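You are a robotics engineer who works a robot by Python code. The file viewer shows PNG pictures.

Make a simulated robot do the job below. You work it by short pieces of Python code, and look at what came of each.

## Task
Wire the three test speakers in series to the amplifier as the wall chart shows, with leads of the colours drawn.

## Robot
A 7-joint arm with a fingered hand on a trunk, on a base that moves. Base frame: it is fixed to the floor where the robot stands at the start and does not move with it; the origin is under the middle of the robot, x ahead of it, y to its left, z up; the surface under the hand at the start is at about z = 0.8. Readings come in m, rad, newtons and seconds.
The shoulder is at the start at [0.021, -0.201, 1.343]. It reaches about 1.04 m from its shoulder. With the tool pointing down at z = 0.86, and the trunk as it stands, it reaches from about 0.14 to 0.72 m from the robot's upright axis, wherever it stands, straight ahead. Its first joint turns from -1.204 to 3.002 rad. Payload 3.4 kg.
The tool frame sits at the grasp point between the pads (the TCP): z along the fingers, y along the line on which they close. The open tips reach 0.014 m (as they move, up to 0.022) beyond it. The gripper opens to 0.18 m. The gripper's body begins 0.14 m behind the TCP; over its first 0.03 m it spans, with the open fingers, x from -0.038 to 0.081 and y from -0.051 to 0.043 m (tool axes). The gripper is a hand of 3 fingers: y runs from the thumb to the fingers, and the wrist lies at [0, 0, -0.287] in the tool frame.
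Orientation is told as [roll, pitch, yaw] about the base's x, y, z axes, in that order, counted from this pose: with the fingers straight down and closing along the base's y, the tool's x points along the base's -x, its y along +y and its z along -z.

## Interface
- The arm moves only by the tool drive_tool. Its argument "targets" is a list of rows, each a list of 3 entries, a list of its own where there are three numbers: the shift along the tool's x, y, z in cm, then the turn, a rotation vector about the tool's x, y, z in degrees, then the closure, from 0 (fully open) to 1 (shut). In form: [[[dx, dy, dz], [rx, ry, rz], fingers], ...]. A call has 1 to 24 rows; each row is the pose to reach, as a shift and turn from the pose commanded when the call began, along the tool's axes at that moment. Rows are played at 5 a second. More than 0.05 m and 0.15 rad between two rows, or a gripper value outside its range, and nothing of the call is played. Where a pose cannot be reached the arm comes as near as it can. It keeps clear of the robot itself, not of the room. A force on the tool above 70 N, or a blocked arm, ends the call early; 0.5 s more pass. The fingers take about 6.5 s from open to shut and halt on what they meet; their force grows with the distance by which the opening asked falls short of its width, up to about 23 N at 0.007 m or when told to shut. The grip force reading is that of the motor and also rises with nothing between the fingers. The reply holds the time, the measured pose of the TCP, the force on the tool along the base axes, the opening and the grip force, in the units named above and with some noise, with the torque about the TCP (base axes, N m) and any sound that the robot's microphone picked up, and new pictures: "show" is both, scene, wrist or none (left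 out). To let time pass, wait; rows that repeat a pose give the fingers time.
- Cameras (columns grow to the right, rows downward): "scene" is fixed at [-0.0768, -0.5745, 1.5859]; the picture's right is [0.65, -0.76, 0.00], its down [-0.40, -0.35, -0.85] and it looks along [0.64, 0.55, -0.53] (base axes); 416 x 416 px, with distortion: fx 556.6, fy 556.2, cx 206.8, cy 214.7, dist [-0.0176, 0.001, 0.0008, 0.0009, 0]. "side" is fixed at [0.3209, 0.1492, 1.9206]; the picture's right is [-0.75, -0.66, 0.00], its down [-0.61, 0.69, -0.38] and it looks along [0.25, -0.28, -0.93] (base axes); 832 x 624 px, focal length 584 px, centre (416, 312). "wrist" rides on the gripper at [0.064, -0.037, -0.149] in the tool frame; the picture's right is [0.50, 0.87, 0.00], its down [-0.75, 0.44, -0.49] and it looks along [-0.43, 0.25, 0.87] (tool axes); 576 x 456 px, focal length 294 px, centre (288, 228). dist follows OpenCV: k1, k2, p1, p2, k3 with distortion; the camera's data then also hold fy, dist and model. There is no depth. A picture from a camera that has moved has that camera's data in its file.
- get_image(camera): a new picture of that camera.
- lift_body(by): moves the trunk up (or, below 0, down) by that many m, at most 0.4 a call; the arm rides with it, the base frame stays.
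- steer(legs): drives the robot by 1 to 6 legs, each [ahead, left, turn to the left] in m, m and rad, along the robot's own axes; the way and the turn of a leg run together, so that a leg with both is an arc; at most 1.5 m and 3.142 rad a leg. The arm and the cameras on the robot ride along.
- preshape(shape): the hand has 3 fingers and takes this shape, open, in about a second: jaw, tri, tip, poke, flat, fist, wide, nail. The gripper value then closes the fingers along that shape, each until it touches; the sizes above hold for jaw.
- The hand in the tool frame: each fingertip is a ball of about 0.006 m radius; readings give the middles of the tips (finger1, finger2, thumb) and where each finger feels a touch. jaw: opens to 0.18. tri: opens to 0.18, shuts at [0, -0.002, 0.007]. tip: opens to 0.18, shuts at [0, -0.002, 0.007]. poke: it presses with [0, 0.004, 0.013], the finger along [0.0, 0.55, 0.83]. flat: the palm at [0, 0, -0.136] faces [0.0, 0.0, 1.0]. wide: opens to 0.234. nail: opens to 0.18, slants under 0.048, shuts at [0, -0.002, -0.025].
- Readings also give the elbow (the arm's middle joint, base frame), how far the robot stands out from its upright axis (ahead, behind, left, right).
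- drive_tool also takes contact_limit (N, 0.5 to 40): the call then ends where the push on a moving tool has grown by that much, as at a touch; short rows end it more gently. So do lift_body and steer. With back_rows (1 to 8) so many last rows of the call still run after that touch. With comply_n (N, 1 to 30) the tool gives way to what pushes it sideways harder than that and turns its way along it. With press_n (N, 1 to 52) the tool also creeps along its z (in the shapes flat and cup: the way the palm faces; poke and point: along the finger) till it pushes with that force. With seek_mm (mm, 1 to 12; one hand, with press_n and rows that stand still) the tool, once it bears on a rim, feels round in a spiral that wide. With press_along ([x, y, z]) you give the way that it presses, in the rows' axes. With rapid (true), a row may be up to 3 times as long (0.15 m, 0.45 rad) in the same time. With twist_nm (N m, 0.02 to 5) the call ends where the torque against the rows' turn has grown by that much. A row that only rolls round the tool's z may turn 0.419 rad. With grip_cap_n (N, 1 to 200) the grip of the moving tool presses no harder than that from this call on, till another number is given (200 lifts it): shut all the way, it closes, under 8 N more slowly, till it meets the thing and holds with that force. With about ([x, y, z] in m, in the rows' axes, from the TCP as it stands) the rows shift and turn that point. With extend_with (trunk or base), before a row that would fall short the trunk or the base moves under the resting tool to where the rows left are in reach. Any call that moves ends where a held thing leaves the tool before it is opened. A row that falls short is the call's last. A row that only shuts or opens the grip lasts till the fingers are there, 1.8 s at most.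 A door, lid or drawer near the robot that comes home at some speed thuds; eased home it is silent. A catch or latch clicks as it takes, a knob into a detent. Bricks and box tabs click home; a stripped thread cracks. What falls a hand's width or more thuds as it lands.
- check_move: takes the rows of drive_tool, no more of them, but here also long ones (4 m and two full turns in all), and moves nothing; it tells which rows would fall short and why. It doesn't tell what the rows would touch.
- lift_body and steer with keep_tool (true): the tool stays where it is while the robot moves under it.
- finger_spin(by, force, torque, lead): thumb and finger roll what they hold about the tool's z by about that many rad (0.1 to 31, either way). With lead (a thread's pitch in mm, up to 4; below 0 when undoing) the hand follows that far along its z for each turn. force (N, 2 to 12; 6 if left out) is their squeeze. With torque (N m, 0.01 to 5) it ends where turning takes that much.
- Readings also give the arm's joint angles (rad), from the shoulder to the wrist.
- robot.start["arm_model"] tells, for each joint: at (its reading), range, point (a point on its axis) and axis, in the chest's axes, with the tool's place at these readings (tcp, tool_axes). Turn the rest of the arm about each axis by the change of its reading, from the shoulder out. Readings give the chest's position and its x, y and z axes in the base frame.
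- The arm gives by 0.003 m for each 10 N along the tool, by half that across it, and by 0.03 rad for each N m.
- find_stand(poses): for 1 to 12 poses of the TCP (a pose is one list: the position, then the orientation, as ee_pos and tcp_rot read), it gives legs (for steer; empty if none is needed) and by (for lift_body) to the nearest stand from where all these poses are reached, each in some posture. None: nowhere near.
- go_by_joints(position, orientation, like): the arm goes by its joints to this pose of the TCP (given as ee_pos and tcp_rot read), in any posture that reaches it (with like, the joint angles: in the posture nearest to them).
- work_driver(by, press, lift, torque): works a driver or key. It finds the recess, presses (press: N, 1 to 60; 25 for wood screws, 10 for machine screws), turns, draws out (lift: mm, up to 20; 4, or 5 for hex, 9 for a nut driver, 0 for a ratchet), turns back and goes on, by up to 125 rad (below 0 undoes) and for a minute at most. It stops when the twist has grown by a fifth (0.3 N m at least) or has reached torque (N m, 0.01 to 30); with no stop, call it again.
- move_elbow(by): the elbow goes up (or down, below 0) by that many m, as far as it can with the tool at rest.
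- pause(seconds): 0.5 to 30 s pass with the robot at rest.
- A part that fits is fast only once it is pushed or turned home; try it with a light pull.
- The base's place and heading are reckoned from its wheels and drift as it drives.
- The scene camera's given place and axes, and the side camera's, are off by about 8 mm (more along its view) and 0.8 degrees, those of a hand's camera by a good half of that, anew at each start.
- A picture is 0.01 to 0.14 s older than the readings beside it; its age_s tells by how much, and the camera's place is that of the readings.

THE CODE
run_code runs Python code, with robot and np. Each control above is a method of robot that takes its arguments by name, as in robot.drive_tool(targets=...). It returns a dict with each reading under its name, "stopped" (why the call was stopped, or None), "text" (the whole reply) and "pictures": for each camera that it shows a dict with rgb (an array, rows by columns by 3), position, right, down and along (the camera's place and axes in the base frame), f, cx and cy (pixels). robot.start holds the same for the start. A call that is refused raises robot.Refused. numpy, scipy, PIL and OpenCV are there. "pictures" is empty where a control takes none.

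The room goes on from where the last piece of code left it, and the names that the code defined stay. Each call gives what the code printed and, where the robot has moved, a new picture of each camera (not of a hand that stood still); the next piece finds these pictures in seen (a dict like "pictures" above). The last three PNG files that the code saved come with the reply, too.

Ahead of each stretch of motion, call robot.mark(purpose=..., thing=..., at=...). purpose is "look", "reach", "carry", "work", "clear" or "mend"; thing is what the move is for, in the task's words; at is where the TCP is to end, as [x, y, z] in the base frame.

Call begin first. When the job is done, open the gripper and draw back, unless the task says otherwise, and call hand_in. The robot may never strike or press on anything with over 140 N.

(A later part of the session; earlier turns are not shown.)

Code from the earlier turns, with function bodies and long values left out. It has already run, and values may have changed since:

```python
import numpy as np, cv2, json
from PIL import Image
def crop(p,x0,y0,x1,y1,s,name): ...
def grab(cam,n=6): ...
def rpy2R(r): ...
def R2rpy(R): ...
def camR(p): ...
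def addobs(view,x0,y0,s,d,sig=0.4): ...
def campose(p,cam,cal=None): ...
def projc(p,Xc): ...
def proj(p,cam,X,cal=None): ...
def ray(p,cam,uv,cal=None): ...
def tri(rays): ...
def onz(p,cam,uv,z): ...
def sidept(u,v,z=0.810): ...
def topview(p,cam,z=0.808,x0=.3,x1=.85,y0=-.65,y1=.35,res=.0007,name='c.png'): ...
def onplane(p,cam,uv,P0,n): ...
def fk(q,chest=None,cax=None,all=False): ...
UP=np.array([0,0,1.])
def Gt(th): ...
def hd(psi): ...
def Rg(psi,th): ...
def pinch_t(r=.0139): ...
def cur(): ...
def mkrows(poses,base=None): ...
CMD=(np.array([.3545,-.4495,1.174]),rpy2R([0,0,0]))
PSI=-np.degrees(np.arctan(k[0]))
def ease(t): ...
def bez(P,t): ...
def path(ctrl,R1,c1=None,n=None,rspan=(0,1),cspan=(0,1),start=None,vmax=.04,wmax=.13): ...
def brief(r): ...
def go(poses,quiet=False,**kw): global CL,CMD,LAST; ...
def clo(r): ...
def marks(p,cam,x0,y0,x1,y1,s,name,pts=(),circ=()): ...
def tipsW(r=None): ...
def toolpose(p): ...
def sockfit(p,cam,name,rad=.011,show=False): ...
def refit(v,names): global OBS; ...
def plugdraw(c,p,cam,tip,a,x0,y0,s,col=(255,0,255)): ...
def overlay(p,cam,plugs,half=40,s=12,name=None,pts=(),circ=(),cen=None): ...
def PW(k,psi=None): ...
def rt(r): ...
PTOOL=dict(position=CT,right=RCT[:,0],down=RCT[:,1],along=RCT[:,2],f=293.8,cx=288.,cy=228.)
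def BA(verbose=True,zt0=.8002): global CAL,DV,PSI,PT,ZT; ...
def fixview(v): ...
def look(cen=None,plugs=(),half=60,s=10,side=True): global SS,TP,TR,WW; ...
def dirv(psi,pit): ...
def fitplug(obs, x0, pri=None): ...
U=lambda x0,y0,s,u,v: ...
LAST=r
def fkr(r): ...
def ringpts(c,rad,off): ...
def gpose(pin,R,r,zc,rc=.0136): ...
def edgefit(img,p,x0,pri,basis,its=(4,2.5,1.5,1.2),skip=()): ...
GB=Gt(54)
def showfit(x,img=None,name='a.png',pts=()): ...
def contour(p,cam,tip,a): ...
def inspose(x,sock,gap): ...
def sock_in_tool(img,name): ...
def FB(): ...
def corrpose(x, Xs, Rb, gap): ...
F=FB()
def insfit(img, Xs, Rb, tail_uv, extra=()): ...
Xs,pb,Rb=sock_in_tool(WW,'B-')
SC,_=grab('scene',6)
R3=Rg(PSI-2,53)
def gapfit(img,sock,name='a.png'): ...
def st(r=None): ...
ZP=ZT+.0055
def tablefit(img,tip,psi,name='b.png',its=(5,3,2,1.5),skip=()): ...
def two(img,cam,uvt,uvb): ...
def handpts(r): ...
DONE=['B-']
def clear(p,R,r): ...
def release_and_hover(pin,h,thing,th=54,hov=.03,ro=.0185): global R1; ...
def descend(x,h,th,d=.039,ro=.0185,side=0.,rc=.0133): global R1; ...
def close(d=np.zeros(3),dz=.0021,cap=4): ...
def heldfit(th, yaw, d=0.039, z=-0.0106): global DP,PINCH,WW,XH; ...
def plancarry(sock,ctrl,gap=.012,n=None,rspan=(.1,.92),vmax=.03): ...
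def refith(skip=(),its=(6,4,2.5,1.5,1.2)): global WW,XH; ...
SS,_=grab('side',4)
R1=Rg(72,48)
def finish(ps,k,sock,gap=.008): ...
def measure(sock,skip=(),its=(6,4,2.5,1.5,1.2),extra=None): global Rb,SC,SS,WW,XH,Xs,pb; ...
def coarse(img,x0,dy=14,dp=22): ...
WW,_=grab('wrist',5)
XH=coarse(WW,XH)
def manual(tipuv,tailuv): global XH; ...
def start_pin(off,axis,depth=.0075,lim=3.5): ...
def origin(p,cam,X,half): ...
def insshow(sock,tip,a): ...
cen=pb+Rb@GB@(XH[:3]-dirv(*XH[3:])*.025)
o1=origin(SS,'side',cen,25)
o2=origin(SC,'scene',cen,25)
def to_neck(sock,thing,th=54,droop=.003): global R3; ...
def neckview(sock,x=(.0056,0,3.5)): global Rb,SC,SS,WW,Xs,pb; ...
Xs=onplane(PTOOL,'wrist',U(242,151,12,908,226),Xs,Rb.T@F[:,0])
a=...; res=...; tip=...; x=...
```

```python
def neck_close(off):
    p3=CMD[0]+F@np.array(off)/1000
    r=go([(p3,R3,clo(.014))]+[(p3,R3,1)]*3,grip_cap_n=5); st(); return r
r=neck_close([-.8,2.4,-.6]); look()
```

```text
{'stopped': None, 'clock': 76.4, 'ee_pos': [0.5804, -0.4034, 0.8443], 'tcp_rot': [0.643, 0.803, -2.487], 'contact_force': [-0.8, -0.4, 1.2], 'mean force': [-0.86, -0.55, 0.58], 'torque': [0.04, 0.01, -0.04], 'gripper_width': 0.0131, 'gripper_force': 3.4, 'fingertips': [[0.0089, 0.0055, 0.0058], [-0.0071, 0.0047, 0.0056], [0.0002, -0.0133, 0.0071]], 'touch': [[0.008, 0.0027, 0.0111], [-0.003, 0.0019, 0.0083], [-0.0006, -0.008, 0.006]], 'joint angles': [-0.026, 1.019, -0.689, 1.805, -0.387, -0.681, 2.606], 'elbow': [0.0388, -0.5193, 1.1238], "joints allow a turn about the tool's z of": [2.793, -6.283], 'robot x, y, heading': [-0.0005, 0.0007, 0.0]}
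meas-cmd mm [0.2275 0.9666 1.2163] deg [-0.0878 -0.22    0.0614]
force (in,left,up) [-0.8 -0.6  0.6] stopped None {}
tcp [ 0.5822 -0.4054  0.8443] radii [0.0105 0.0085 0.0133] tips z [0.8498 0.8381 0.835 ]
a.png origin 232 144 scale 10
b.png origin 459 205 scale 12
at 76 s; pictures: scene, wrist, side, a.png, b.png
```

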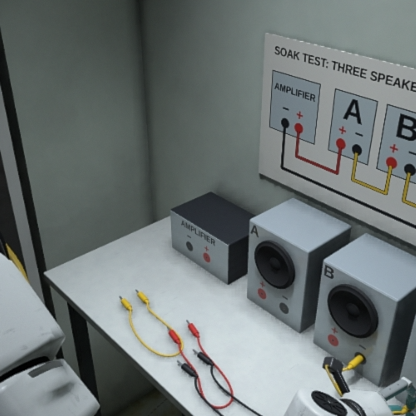

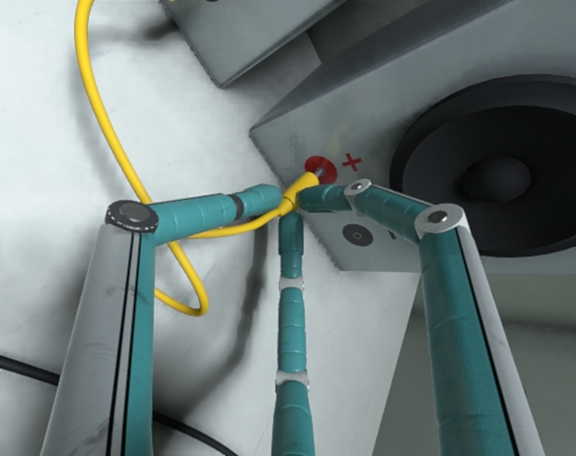

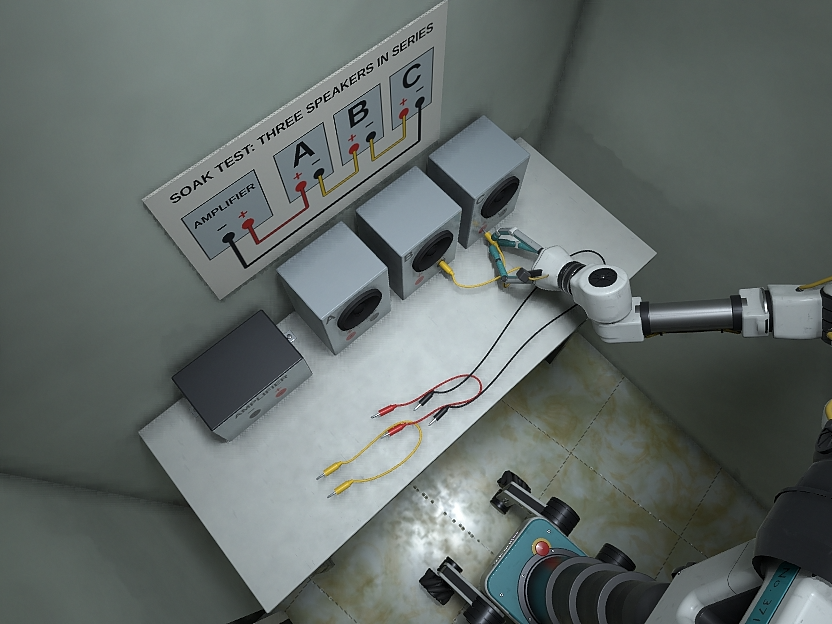

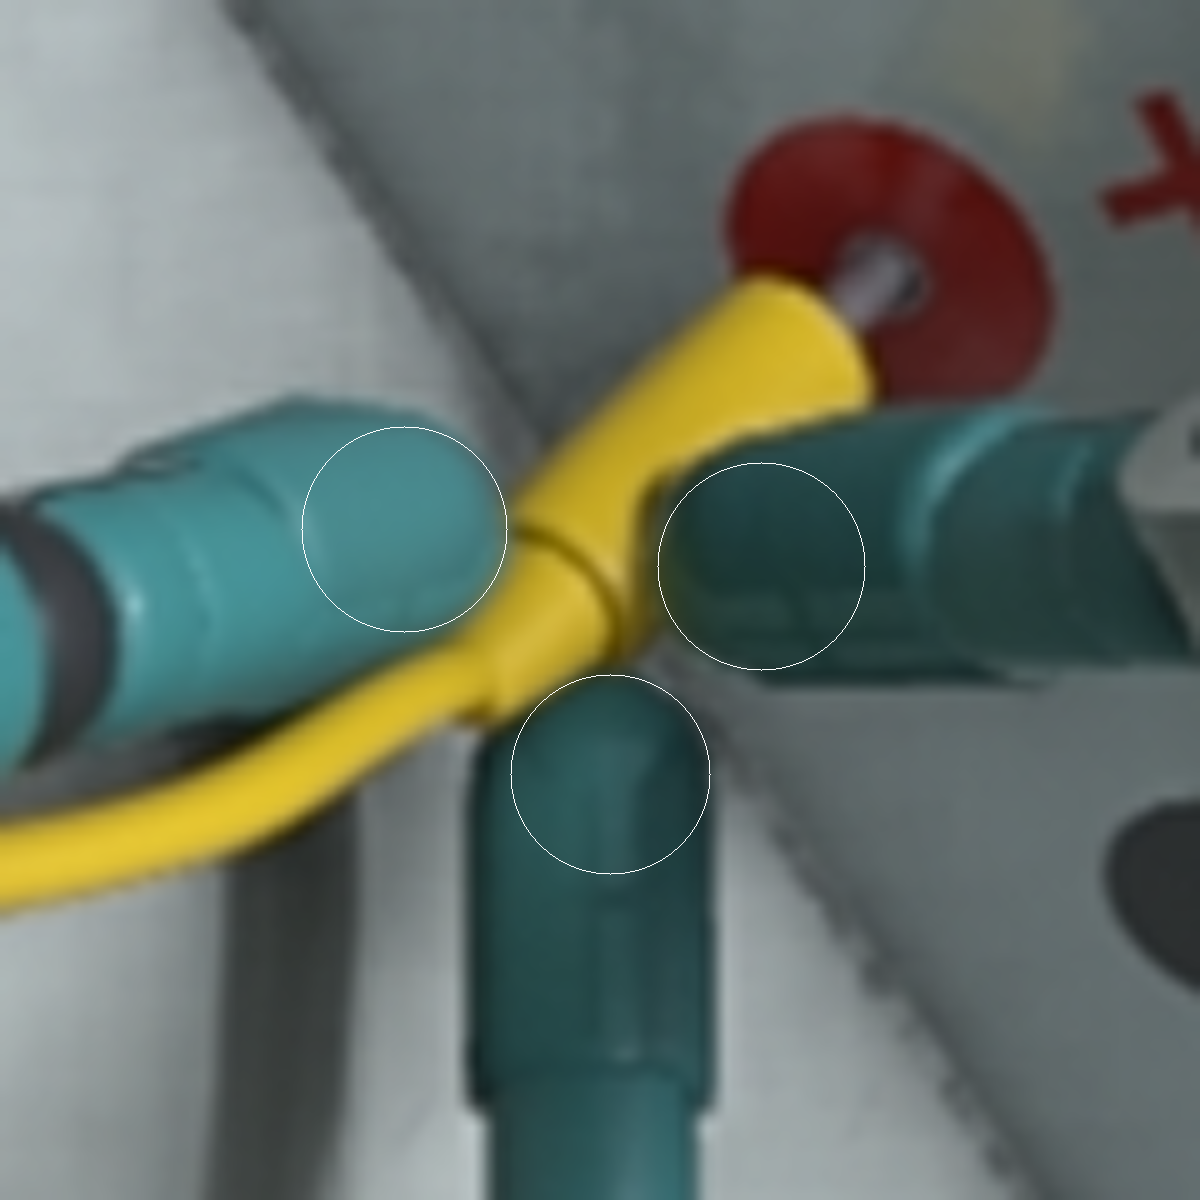

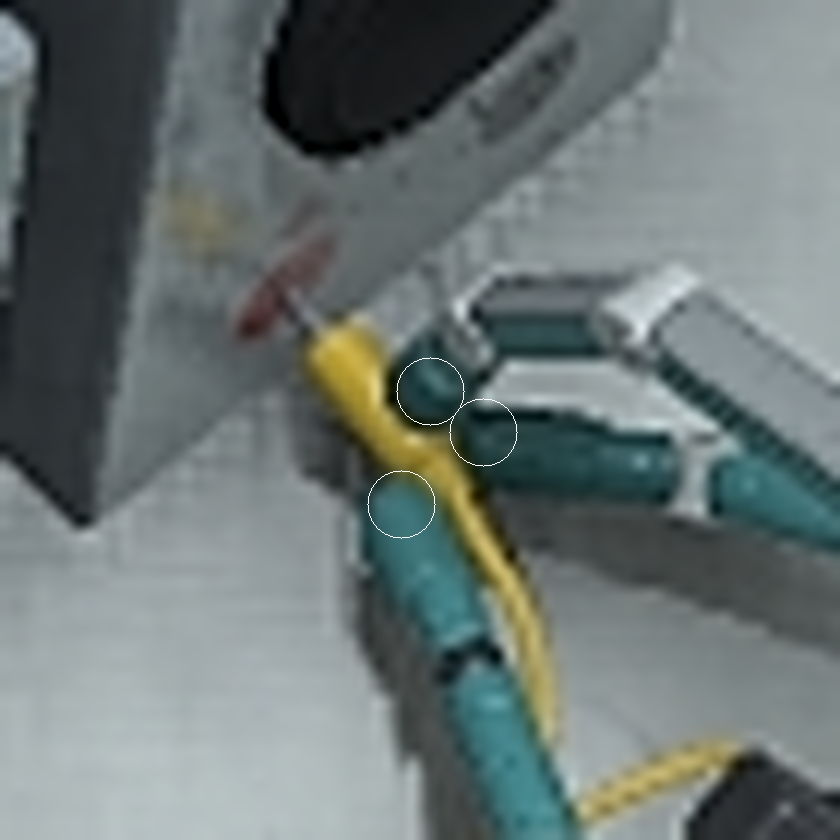

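```python
def neck_off():
    ft=np.array(LAST['fingertips']); mid=(ft[1]+ft[2])/2; return F.T@(HOLE-(CMD[0]+CMD[1]@mid))
HOLE=CMD[0]-F@np.array([-.8,2.4,-.6])/1000+CMD[1]@Xs; o=neck_off(); print(o*1000, (HOLE-PT['C+'])*1000)
p0=CMD[0].copy()
rows=[(p0+F@np.array([d/1000,o[1]*w,(o[2]-.0003)*w]),R3,1) for d,w in((.8,.4),(1.8,.8),(3,1),(4.5,1),(6,1),(7.5,1),(9,1))]
r=go(rows,contact_limit=14,grip_cap_n=8); st(); look(side=False); gapfit(WW,'C+','b.png')
```

```text
[44.8746 -4.894   2.1571] [-0.6621 -0.3902 -1.3652]
{'stopped': None, 'clock': 78.2, 'ee_pos': [0.5866, -0.411, 0.8447], 'tcp_rot': [0.642, 0.803, -2.487], 'contact_force': [-3.8, -0.2, -0.1], 'torque': [0.02, 0.02, -0.02], 'gripper_width': 0.0124, 'gripper_force': 5.1, 'fingertips': [[0.009, 0.0048, 0.0055], [-0.0065, 0.0029, 0.0062], [-0.0003, -0.0118, 0.0056]], 'touch': [[0.0079, 0.0017, 0.0119], [-0.0032, 0.0021, 0.0086], [0.0004, -0.0085, 0.0069]], 'joint angles': [-0.01, 1.021, -0.688, 1.789, -0.367, -0.665, 2.592], 'elbow': [0.0435, -0.5173, 1.1241], "joints allow a turn about the tool's z of": [2.793, -6.283], 'robot x, y, heading': [-0.0005, 0.0007, 0.0]}
meas-cmd mm [-1.942  -0.7255 -0.2408] deg [-0.0561 -0.1958  0.1026]
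force (in,left,up) [-3.8 -0.6 -0.1] stopped None {}
tcp [ 0.5872 -0.4106  0.8451] radii [0.0102 0.0071 0.0118] tips z [0.8505 0.8382 0.8368]
a.png origin 232 144 scale 10
C+ disc r 0.0119 inl 64 vs map [-0.  -0.   0.1] gap mm 5.9 [5.6 5.6 5.6 5.9 6.  6.1 6.  5.9 5.8 5.2 5.4]
at 78 s; pictures: scene, wrist, side, a.png, b.png
```

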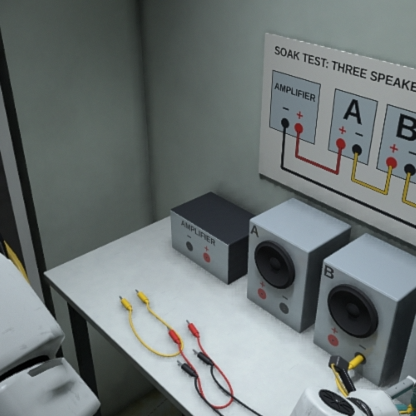

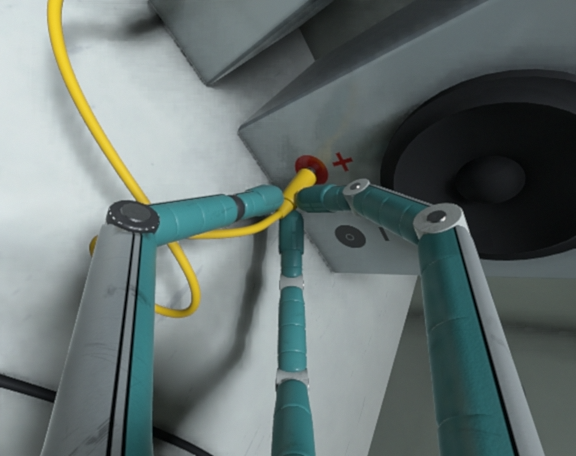

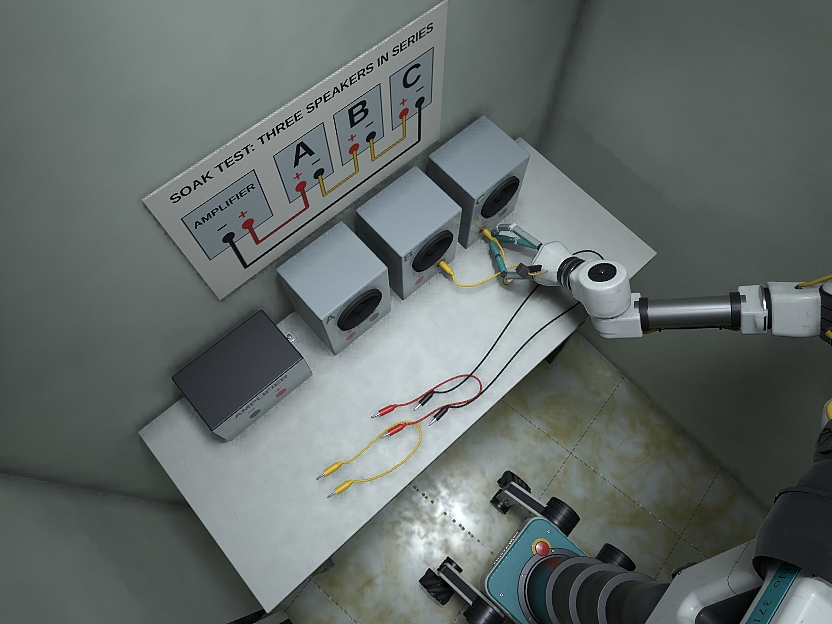

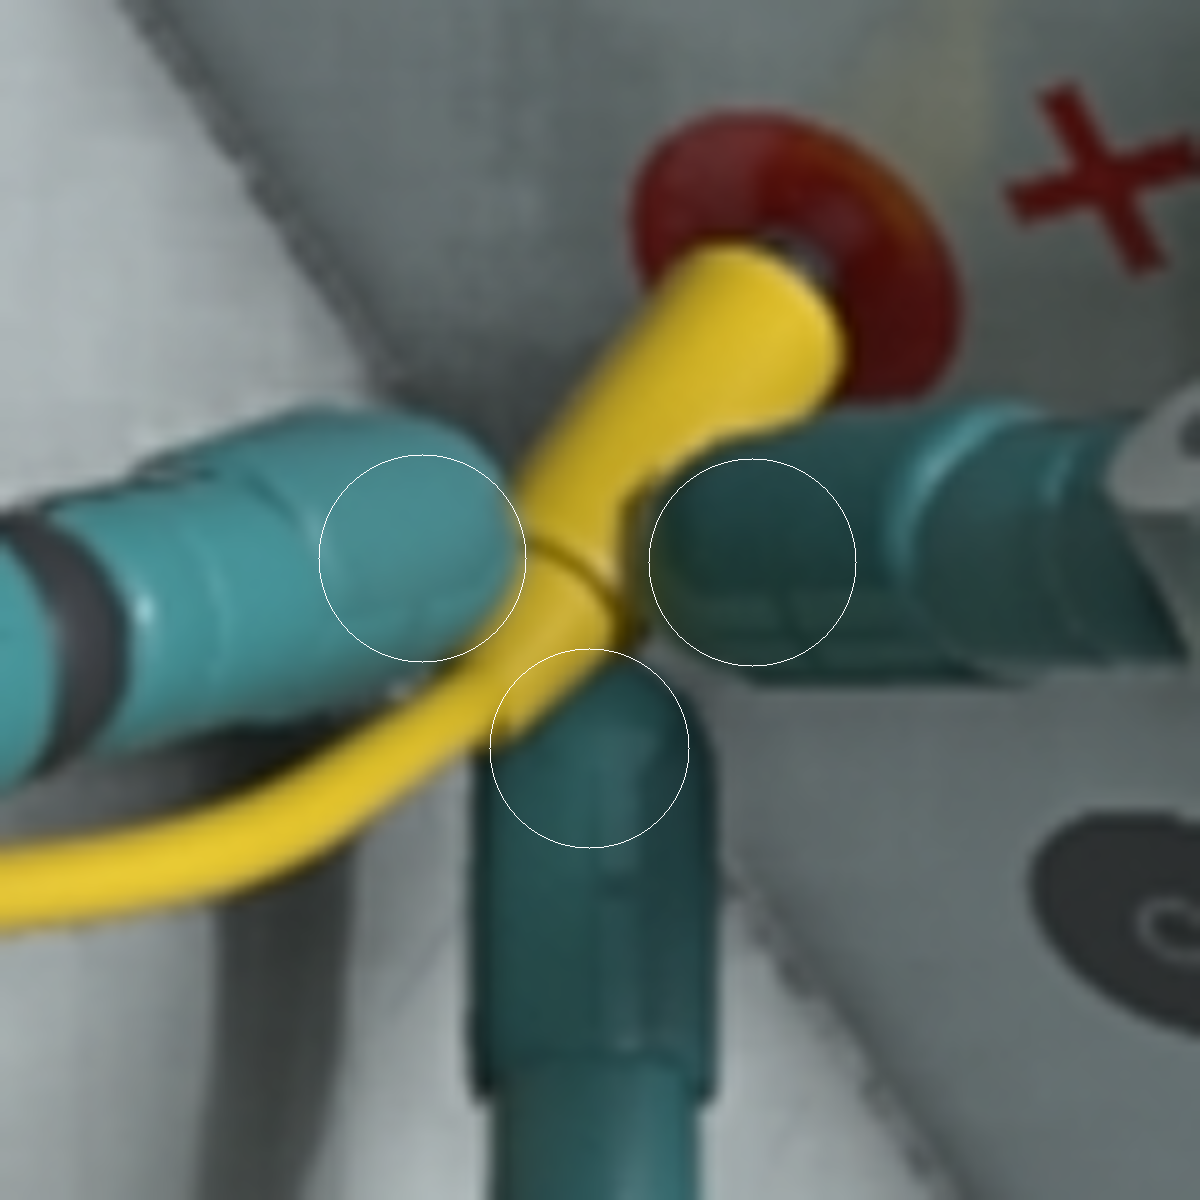

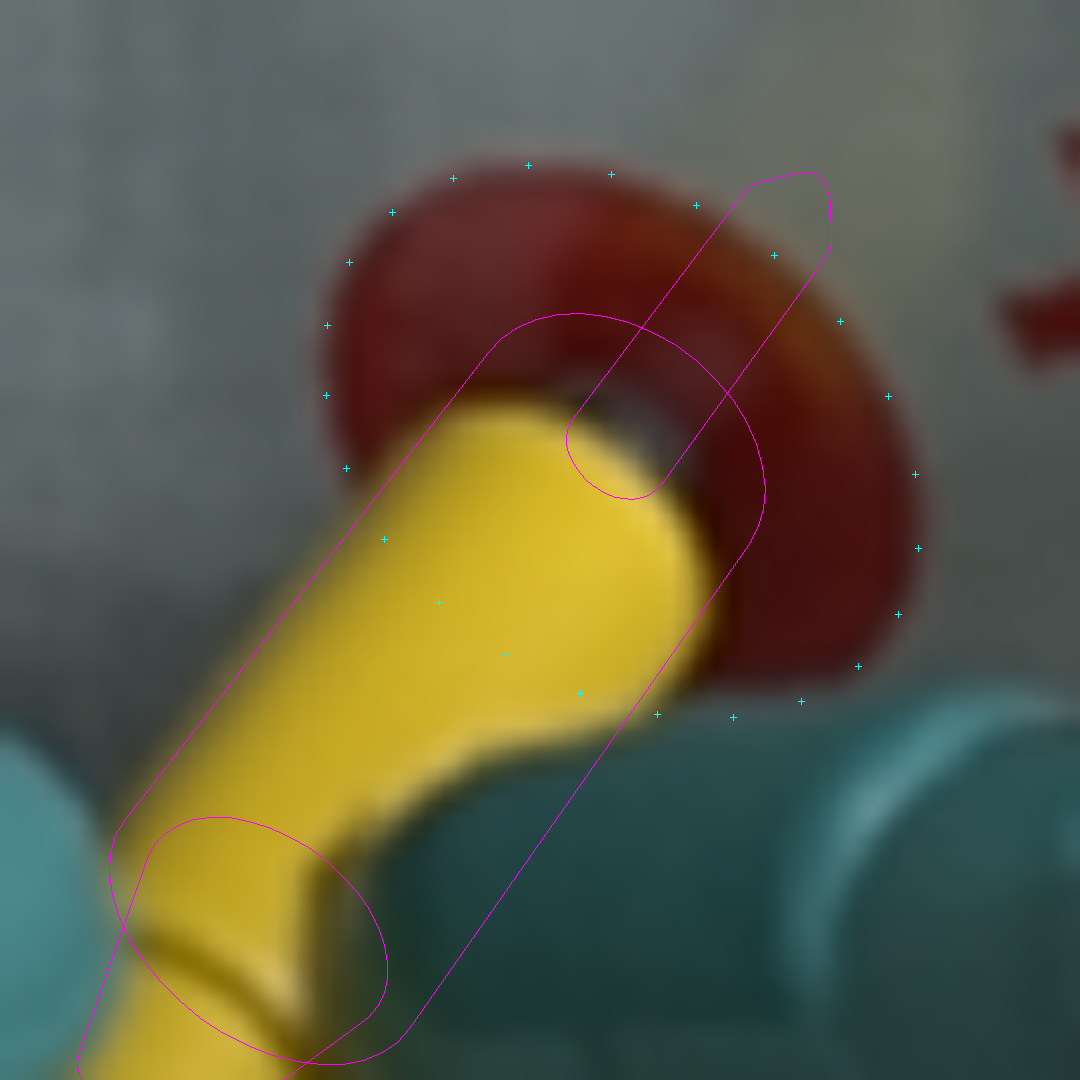

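```python
def press(dist,lat=(0,0),lim=18):
    p0=CMD[0].copy(); n=int(np.ceil(dist/1.7))
    r=go([(p0+F@np.array([dist*i/n,lat[0]*min(1,i/2),lat[1]*min(1,i/2)])/1000,R3,1) for i in range(1,n+1)],contact_limit=lim); st(); return r
r=press(12.5); WW,_=grab('wrist',4); gapfit(WW,'C+')
```

```text
{'stopped': None, 'clock': 80.1, 'ee_pos': [0.5952, -0.4112, 0.8459], 'tcp_rot': [0.64, 0.8, -2.485], 'contact_force': [-13.4, 1.8, 2.8], 'torque': [0.03, 0.01, 0.05], 'gripper_width': 0.0136, 'gripper_force': 5.0, 'fingertips': [[0.0076, 0.0047, 0.0052], [-0.0073, 0.003, 0.0068], [0.0003, -0.0128, 0.0061]], 'touch': [[0.0077, 0.0024, 0.0118], [-0.0042, 0.0012, 0.0081], [0.0006, -0.0091, 0.0083]], 'joint angles': [0.021, 1.009, -0.7, 1.768, -0.339, -0.66, 2.564], 'elbow': [0.048, -0.5154, 1.1233], "joints allow a turn about the tool's z of": [2.793, -6.283], 'robot x, y, heading': [-0.0005, 0.0007, 0.0], 'heard': 'snap'}
meas-cmd mm [-5.7571  0.5289  0.9592] deg [-0.0972 -0.011   0.2997]
force (in,left,up) [-13.5   0.2   2.8] stopped None {'heard': 'snap'}
C+ disc r 0.01195 inl 52 vs map [ 0.   0.2 -0.3] gap mm -1.1 [-1.2 -1.  -1.2 -1.  -0.6 -1.1 -1.  -0.8 -0.9 -1.1 -1.1]
at 80 s; pictures: scene, wrist, side, a.png
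```

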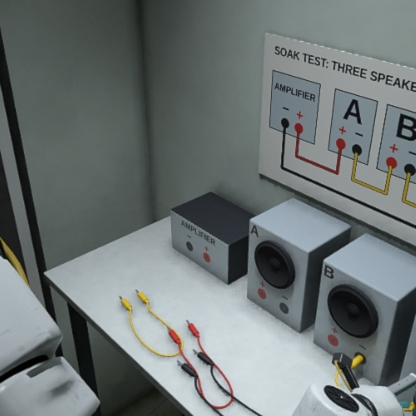

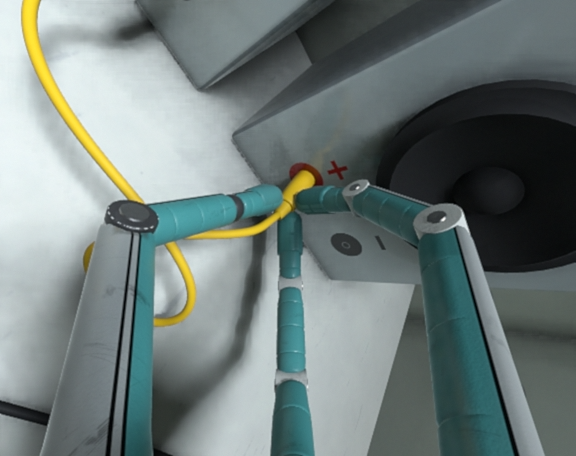

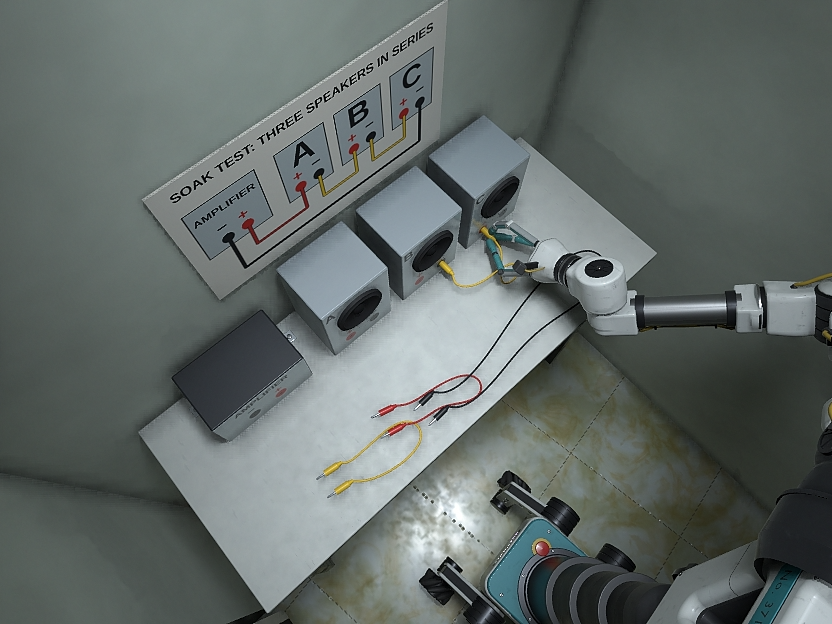

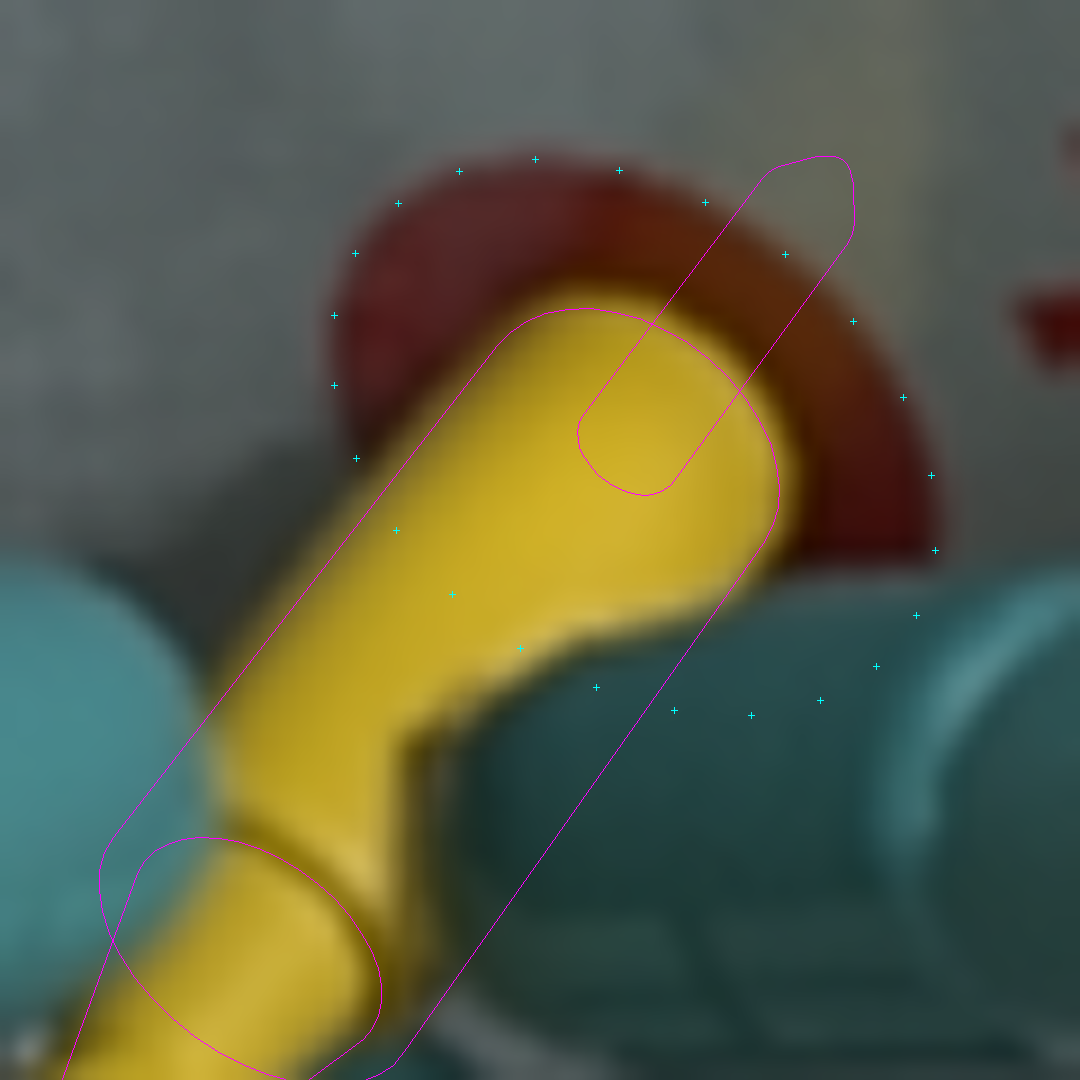

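```python
def pull(sock,thing,dist=11):
    global WW
    p0=CMD[0].copy(); robot.mark(purpose='work',thing=thing+', light pull',at=(p0-F[:,0]*dist/1000).tolist())
    r=go([(p0+F@np.array([-dist*w/1000,0,-.0007]),R3,1) for w in (.3,.6,.85,1)],quiet=True); st(); print(r['fingertips'])
    WW,_=grab('wrist',3); g=gapfit(WW,sock,'c.png')
    if g<.001 and sock not in DONE: DONE.append(sock)
    return g
g=pull('C+','yellow plug in speaker C plus')
if g<.001:
    xa=np.r_[PT['ra'][:2],ZP,68.,0]
    r=release_and_hover(xa[:3]-hd(xa[3])*.039,66,'red lead, first plug',th=53,hov=.012,ro=.0175)
    WW,_=grab('wrist',4); xa=tablefit(WW,xa[:3],xa[3],'a.png'); SS,_=grab('side',3); topview(SS,'side',name='b.png')
```

```text
force (in,left,up) [ 2.3 -0.2  1.7] stopped None {}
[[0.0083, 0.0049, 0.0054], [-0.0054, 0.0039, 0.0076], [-0.0001, -0.0126, 0.0056]]
C+ disc r 0.01191 inl 58 vs map [-0.  -0.1 -0.3] gap mm -0.9 [-1.6 -0.7 -0.6 -0.9 -0.7 -0.8 -0.8 -0.8 -1.1 -0.6 -1. ]
23 rows; least room {'box': 19, 'B-': 59, 'C+': 12}
{'stopped': None, 'clock': 88.1, 'ee_pos': [0.5232, -0.0051, 0.8303], 'tcp_rot': [0.585, 0.762, -1.227], 'contact_force': [0.0, -0.1, 0.0], 'torque': [-0.01, 0.0, 0.01], 'gripper_width': 0.0233, 'gripper_force': 0.0, 'fingertips': [[0.0154, 0.009, 0.0065], [-0.0156, 0.0097, 0.0071], [0.0001, -0.0173, 0.0067]], 'joint angles': [0.965, 0.862, -1.834, 1.838, 0.424, -0.129, 1.569], 'elbow': [0.2423, -0.4712, 1.1779], "joints allow a turn about the tool's z of": [2.967, -6.109], 'robot x, y, heading': [-0.0005, 0.0007, 0.0]}
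meas-cmd mm [ 1.9802  0.2298 -0.1008] deg [-0.1062 -0.0019 -0.0808]
edges [19, 15, 6, 9, 3] rms px 0.28 pri [0. 0.]
a.png origin 200 123 scale 7
[ 0.5358  0.0335  0.8059 68.5768  0.0007]
at 88 s; pictures: scene, wrist, side, c.png, a.png, b.png
```

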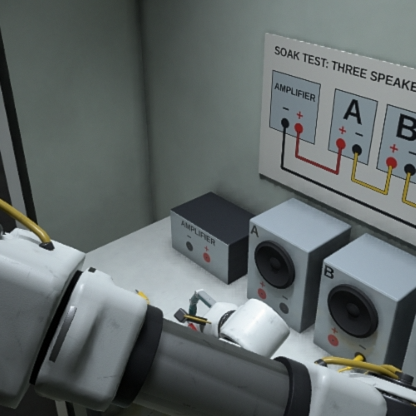

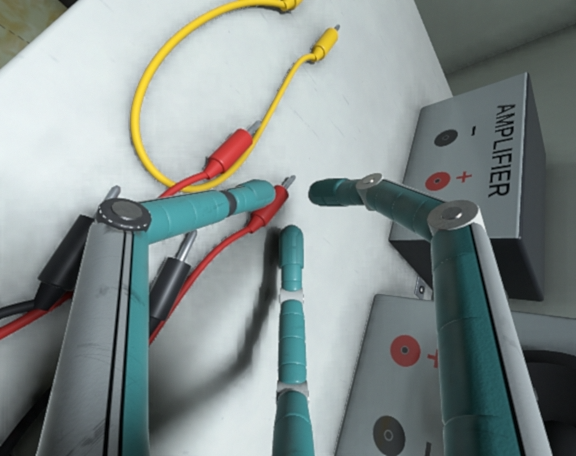

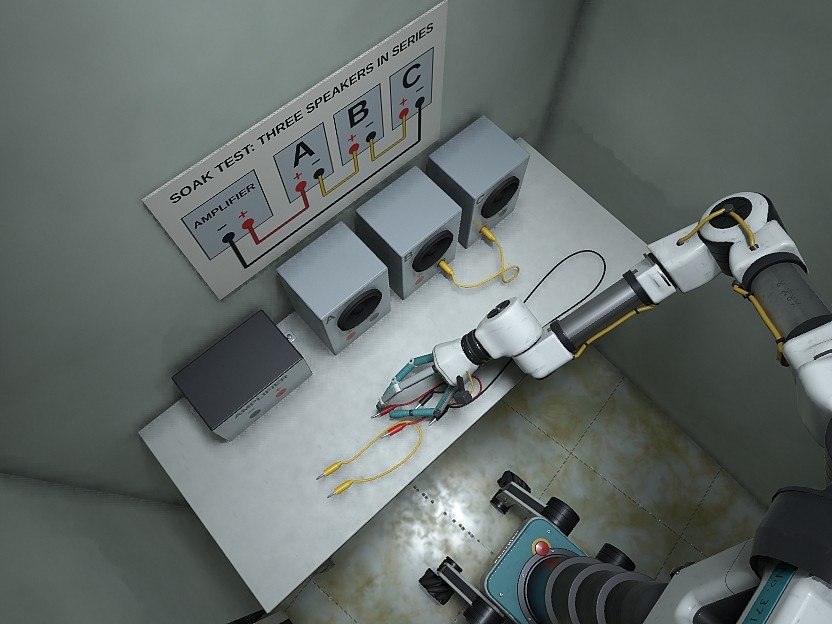

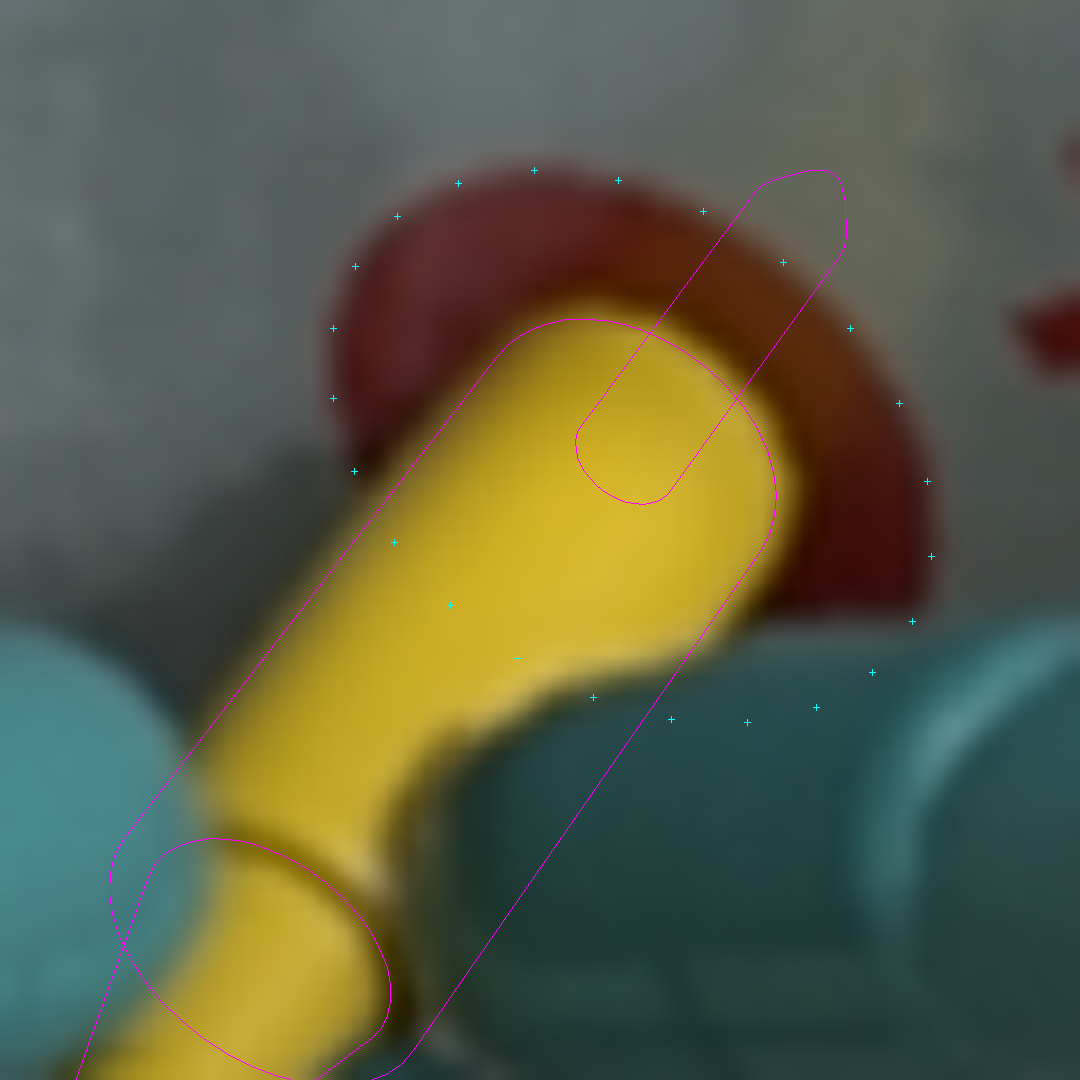

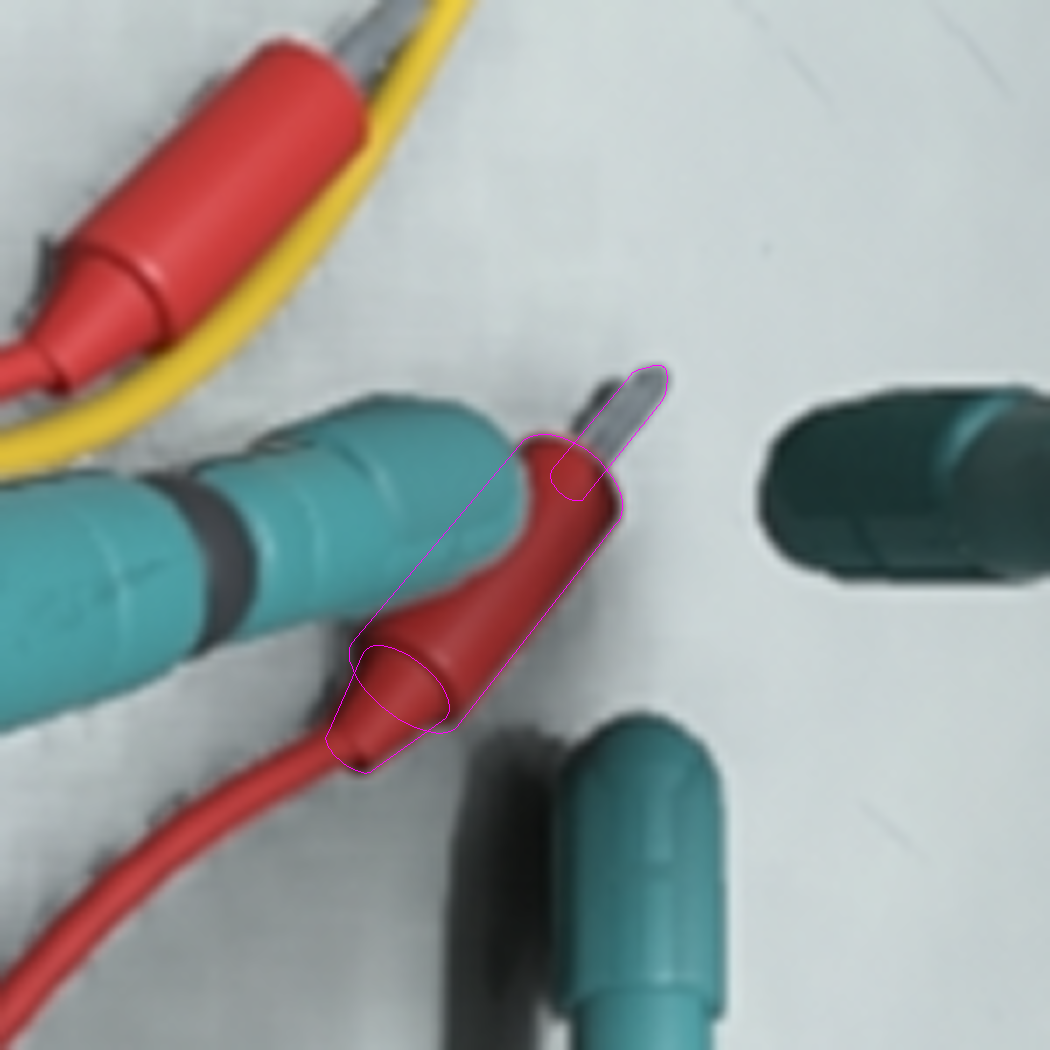

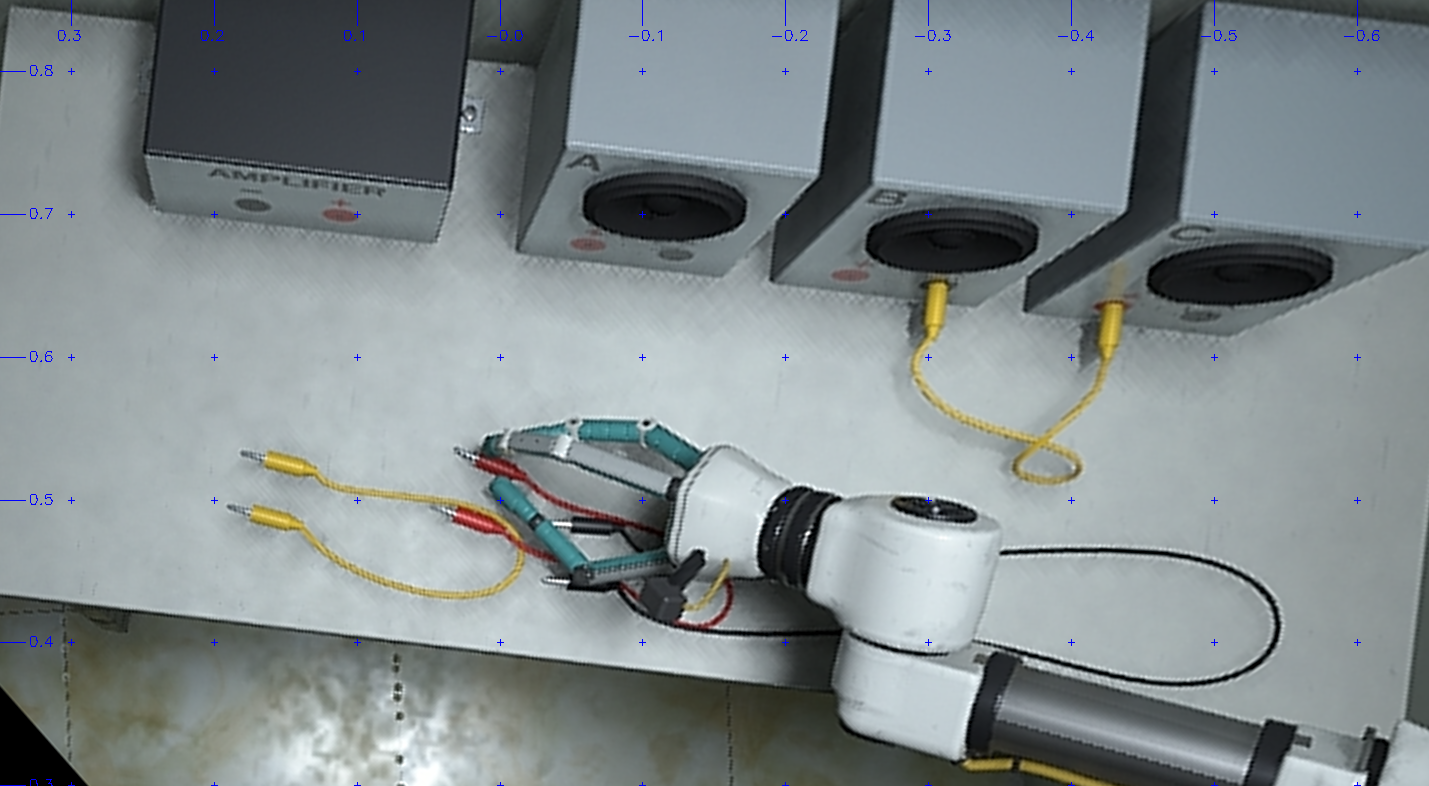

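```python
def pick(x,h,th,d=.039,ro=.0175,n=4,dz=.0021):
    global R1,WW
    R1=Rg(h,th); pin=x[:3]-hd(x[3])*d; pg=gpose(pin,R1,ro,.8069,.0133)
    r=go(path([pg],R1,clo(ro),n=n),contact_limit=8,quiet=True); st(); print(r.get('touch'))
    if r['stopped']: return r
    WW,_=grab('wrist',2); x=tablefit(WW,x[:3],x[3],'b.png'); tp,tR=toolpose(WW); e=x[:3]-hd(x[3])*d-(tp+tR@pinch_t(.0133)); e[2]=0; print('offset mm',e*1000)
    if np.linalg.norm(e)>.004: return r
    r=close(d=e*(np.linalg.norm(e)>.0007),dz=dz); heldfit(th,x[3]-h); return r
r=pick(xa,66,53)
```

```text
force (in,left,up) [-0.6 -1.1  1.3] stopped None {}
[None, None, [-0.0035, -0.0188, 0.0141]]
edges [20, 23, 6, 9, 3] rms px 0.51 pri [-0. -0.]
b.png origin 213 122 scale 7
[ 0.5364  0.033   0.8059 68.6522 -0.0057]
offset mm [-1.29   -0.2745  0.    ]
{'stopped': None, 'clock': 91.7, 'ee_pos': [0.5201, -0.0055, 0.8159], 'tcp_rot': [0.585, 0.761, -1.226], 'contact_force': [0.3, -0.7, 2.2], 'mean force': [-0.19, -0.25, 0.66], 'torque': [-0.01, 0.01, -0.04], 'gripper_width': 0.0141, 'gripper_force': 4.4, 'fingertips': [[0.0057, 0.0031, 0.0045], [-0.009, 0.0069, 0.0066], [-0.0001, -0.0119, 0.0056]], 'touch': [None, [-0.007, 0.0028, 0.0071], [-0.0015, -0.0072, 0.0068]], 'joint angles': [0.927, 0.846, -1.815, 1.805, 0.414, -0.117, 1.557], 'elbow': [0.2385, -0.4666, 1.1707], "joints allow a turn about the tool's z of": [3.142, -6.109], 'robot x, y, heading': [-0.0005, 0.0007, 0.0]}
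meas-cmd mm [ 0.4839 -1.0112 -0.1008] deg [-0.1601 -0.0214 -0.0235]
force (in,left,up) [-0.2 -0.3  0.7] stopped None {}
edges [20, 6, 6, 7, 3] rms px 0.33 pri [0.3 0. ]
XH [ 0.0413  0.0014 -0.0099  3.0163  1.0019] DP 0.039621991143846395 PINCH [ 0.0018 -0.0007 -0.0106]
a.png origin 242 151 scale 12
at 92 s; pictures: scene, wrist, side, b.png, a.png
```

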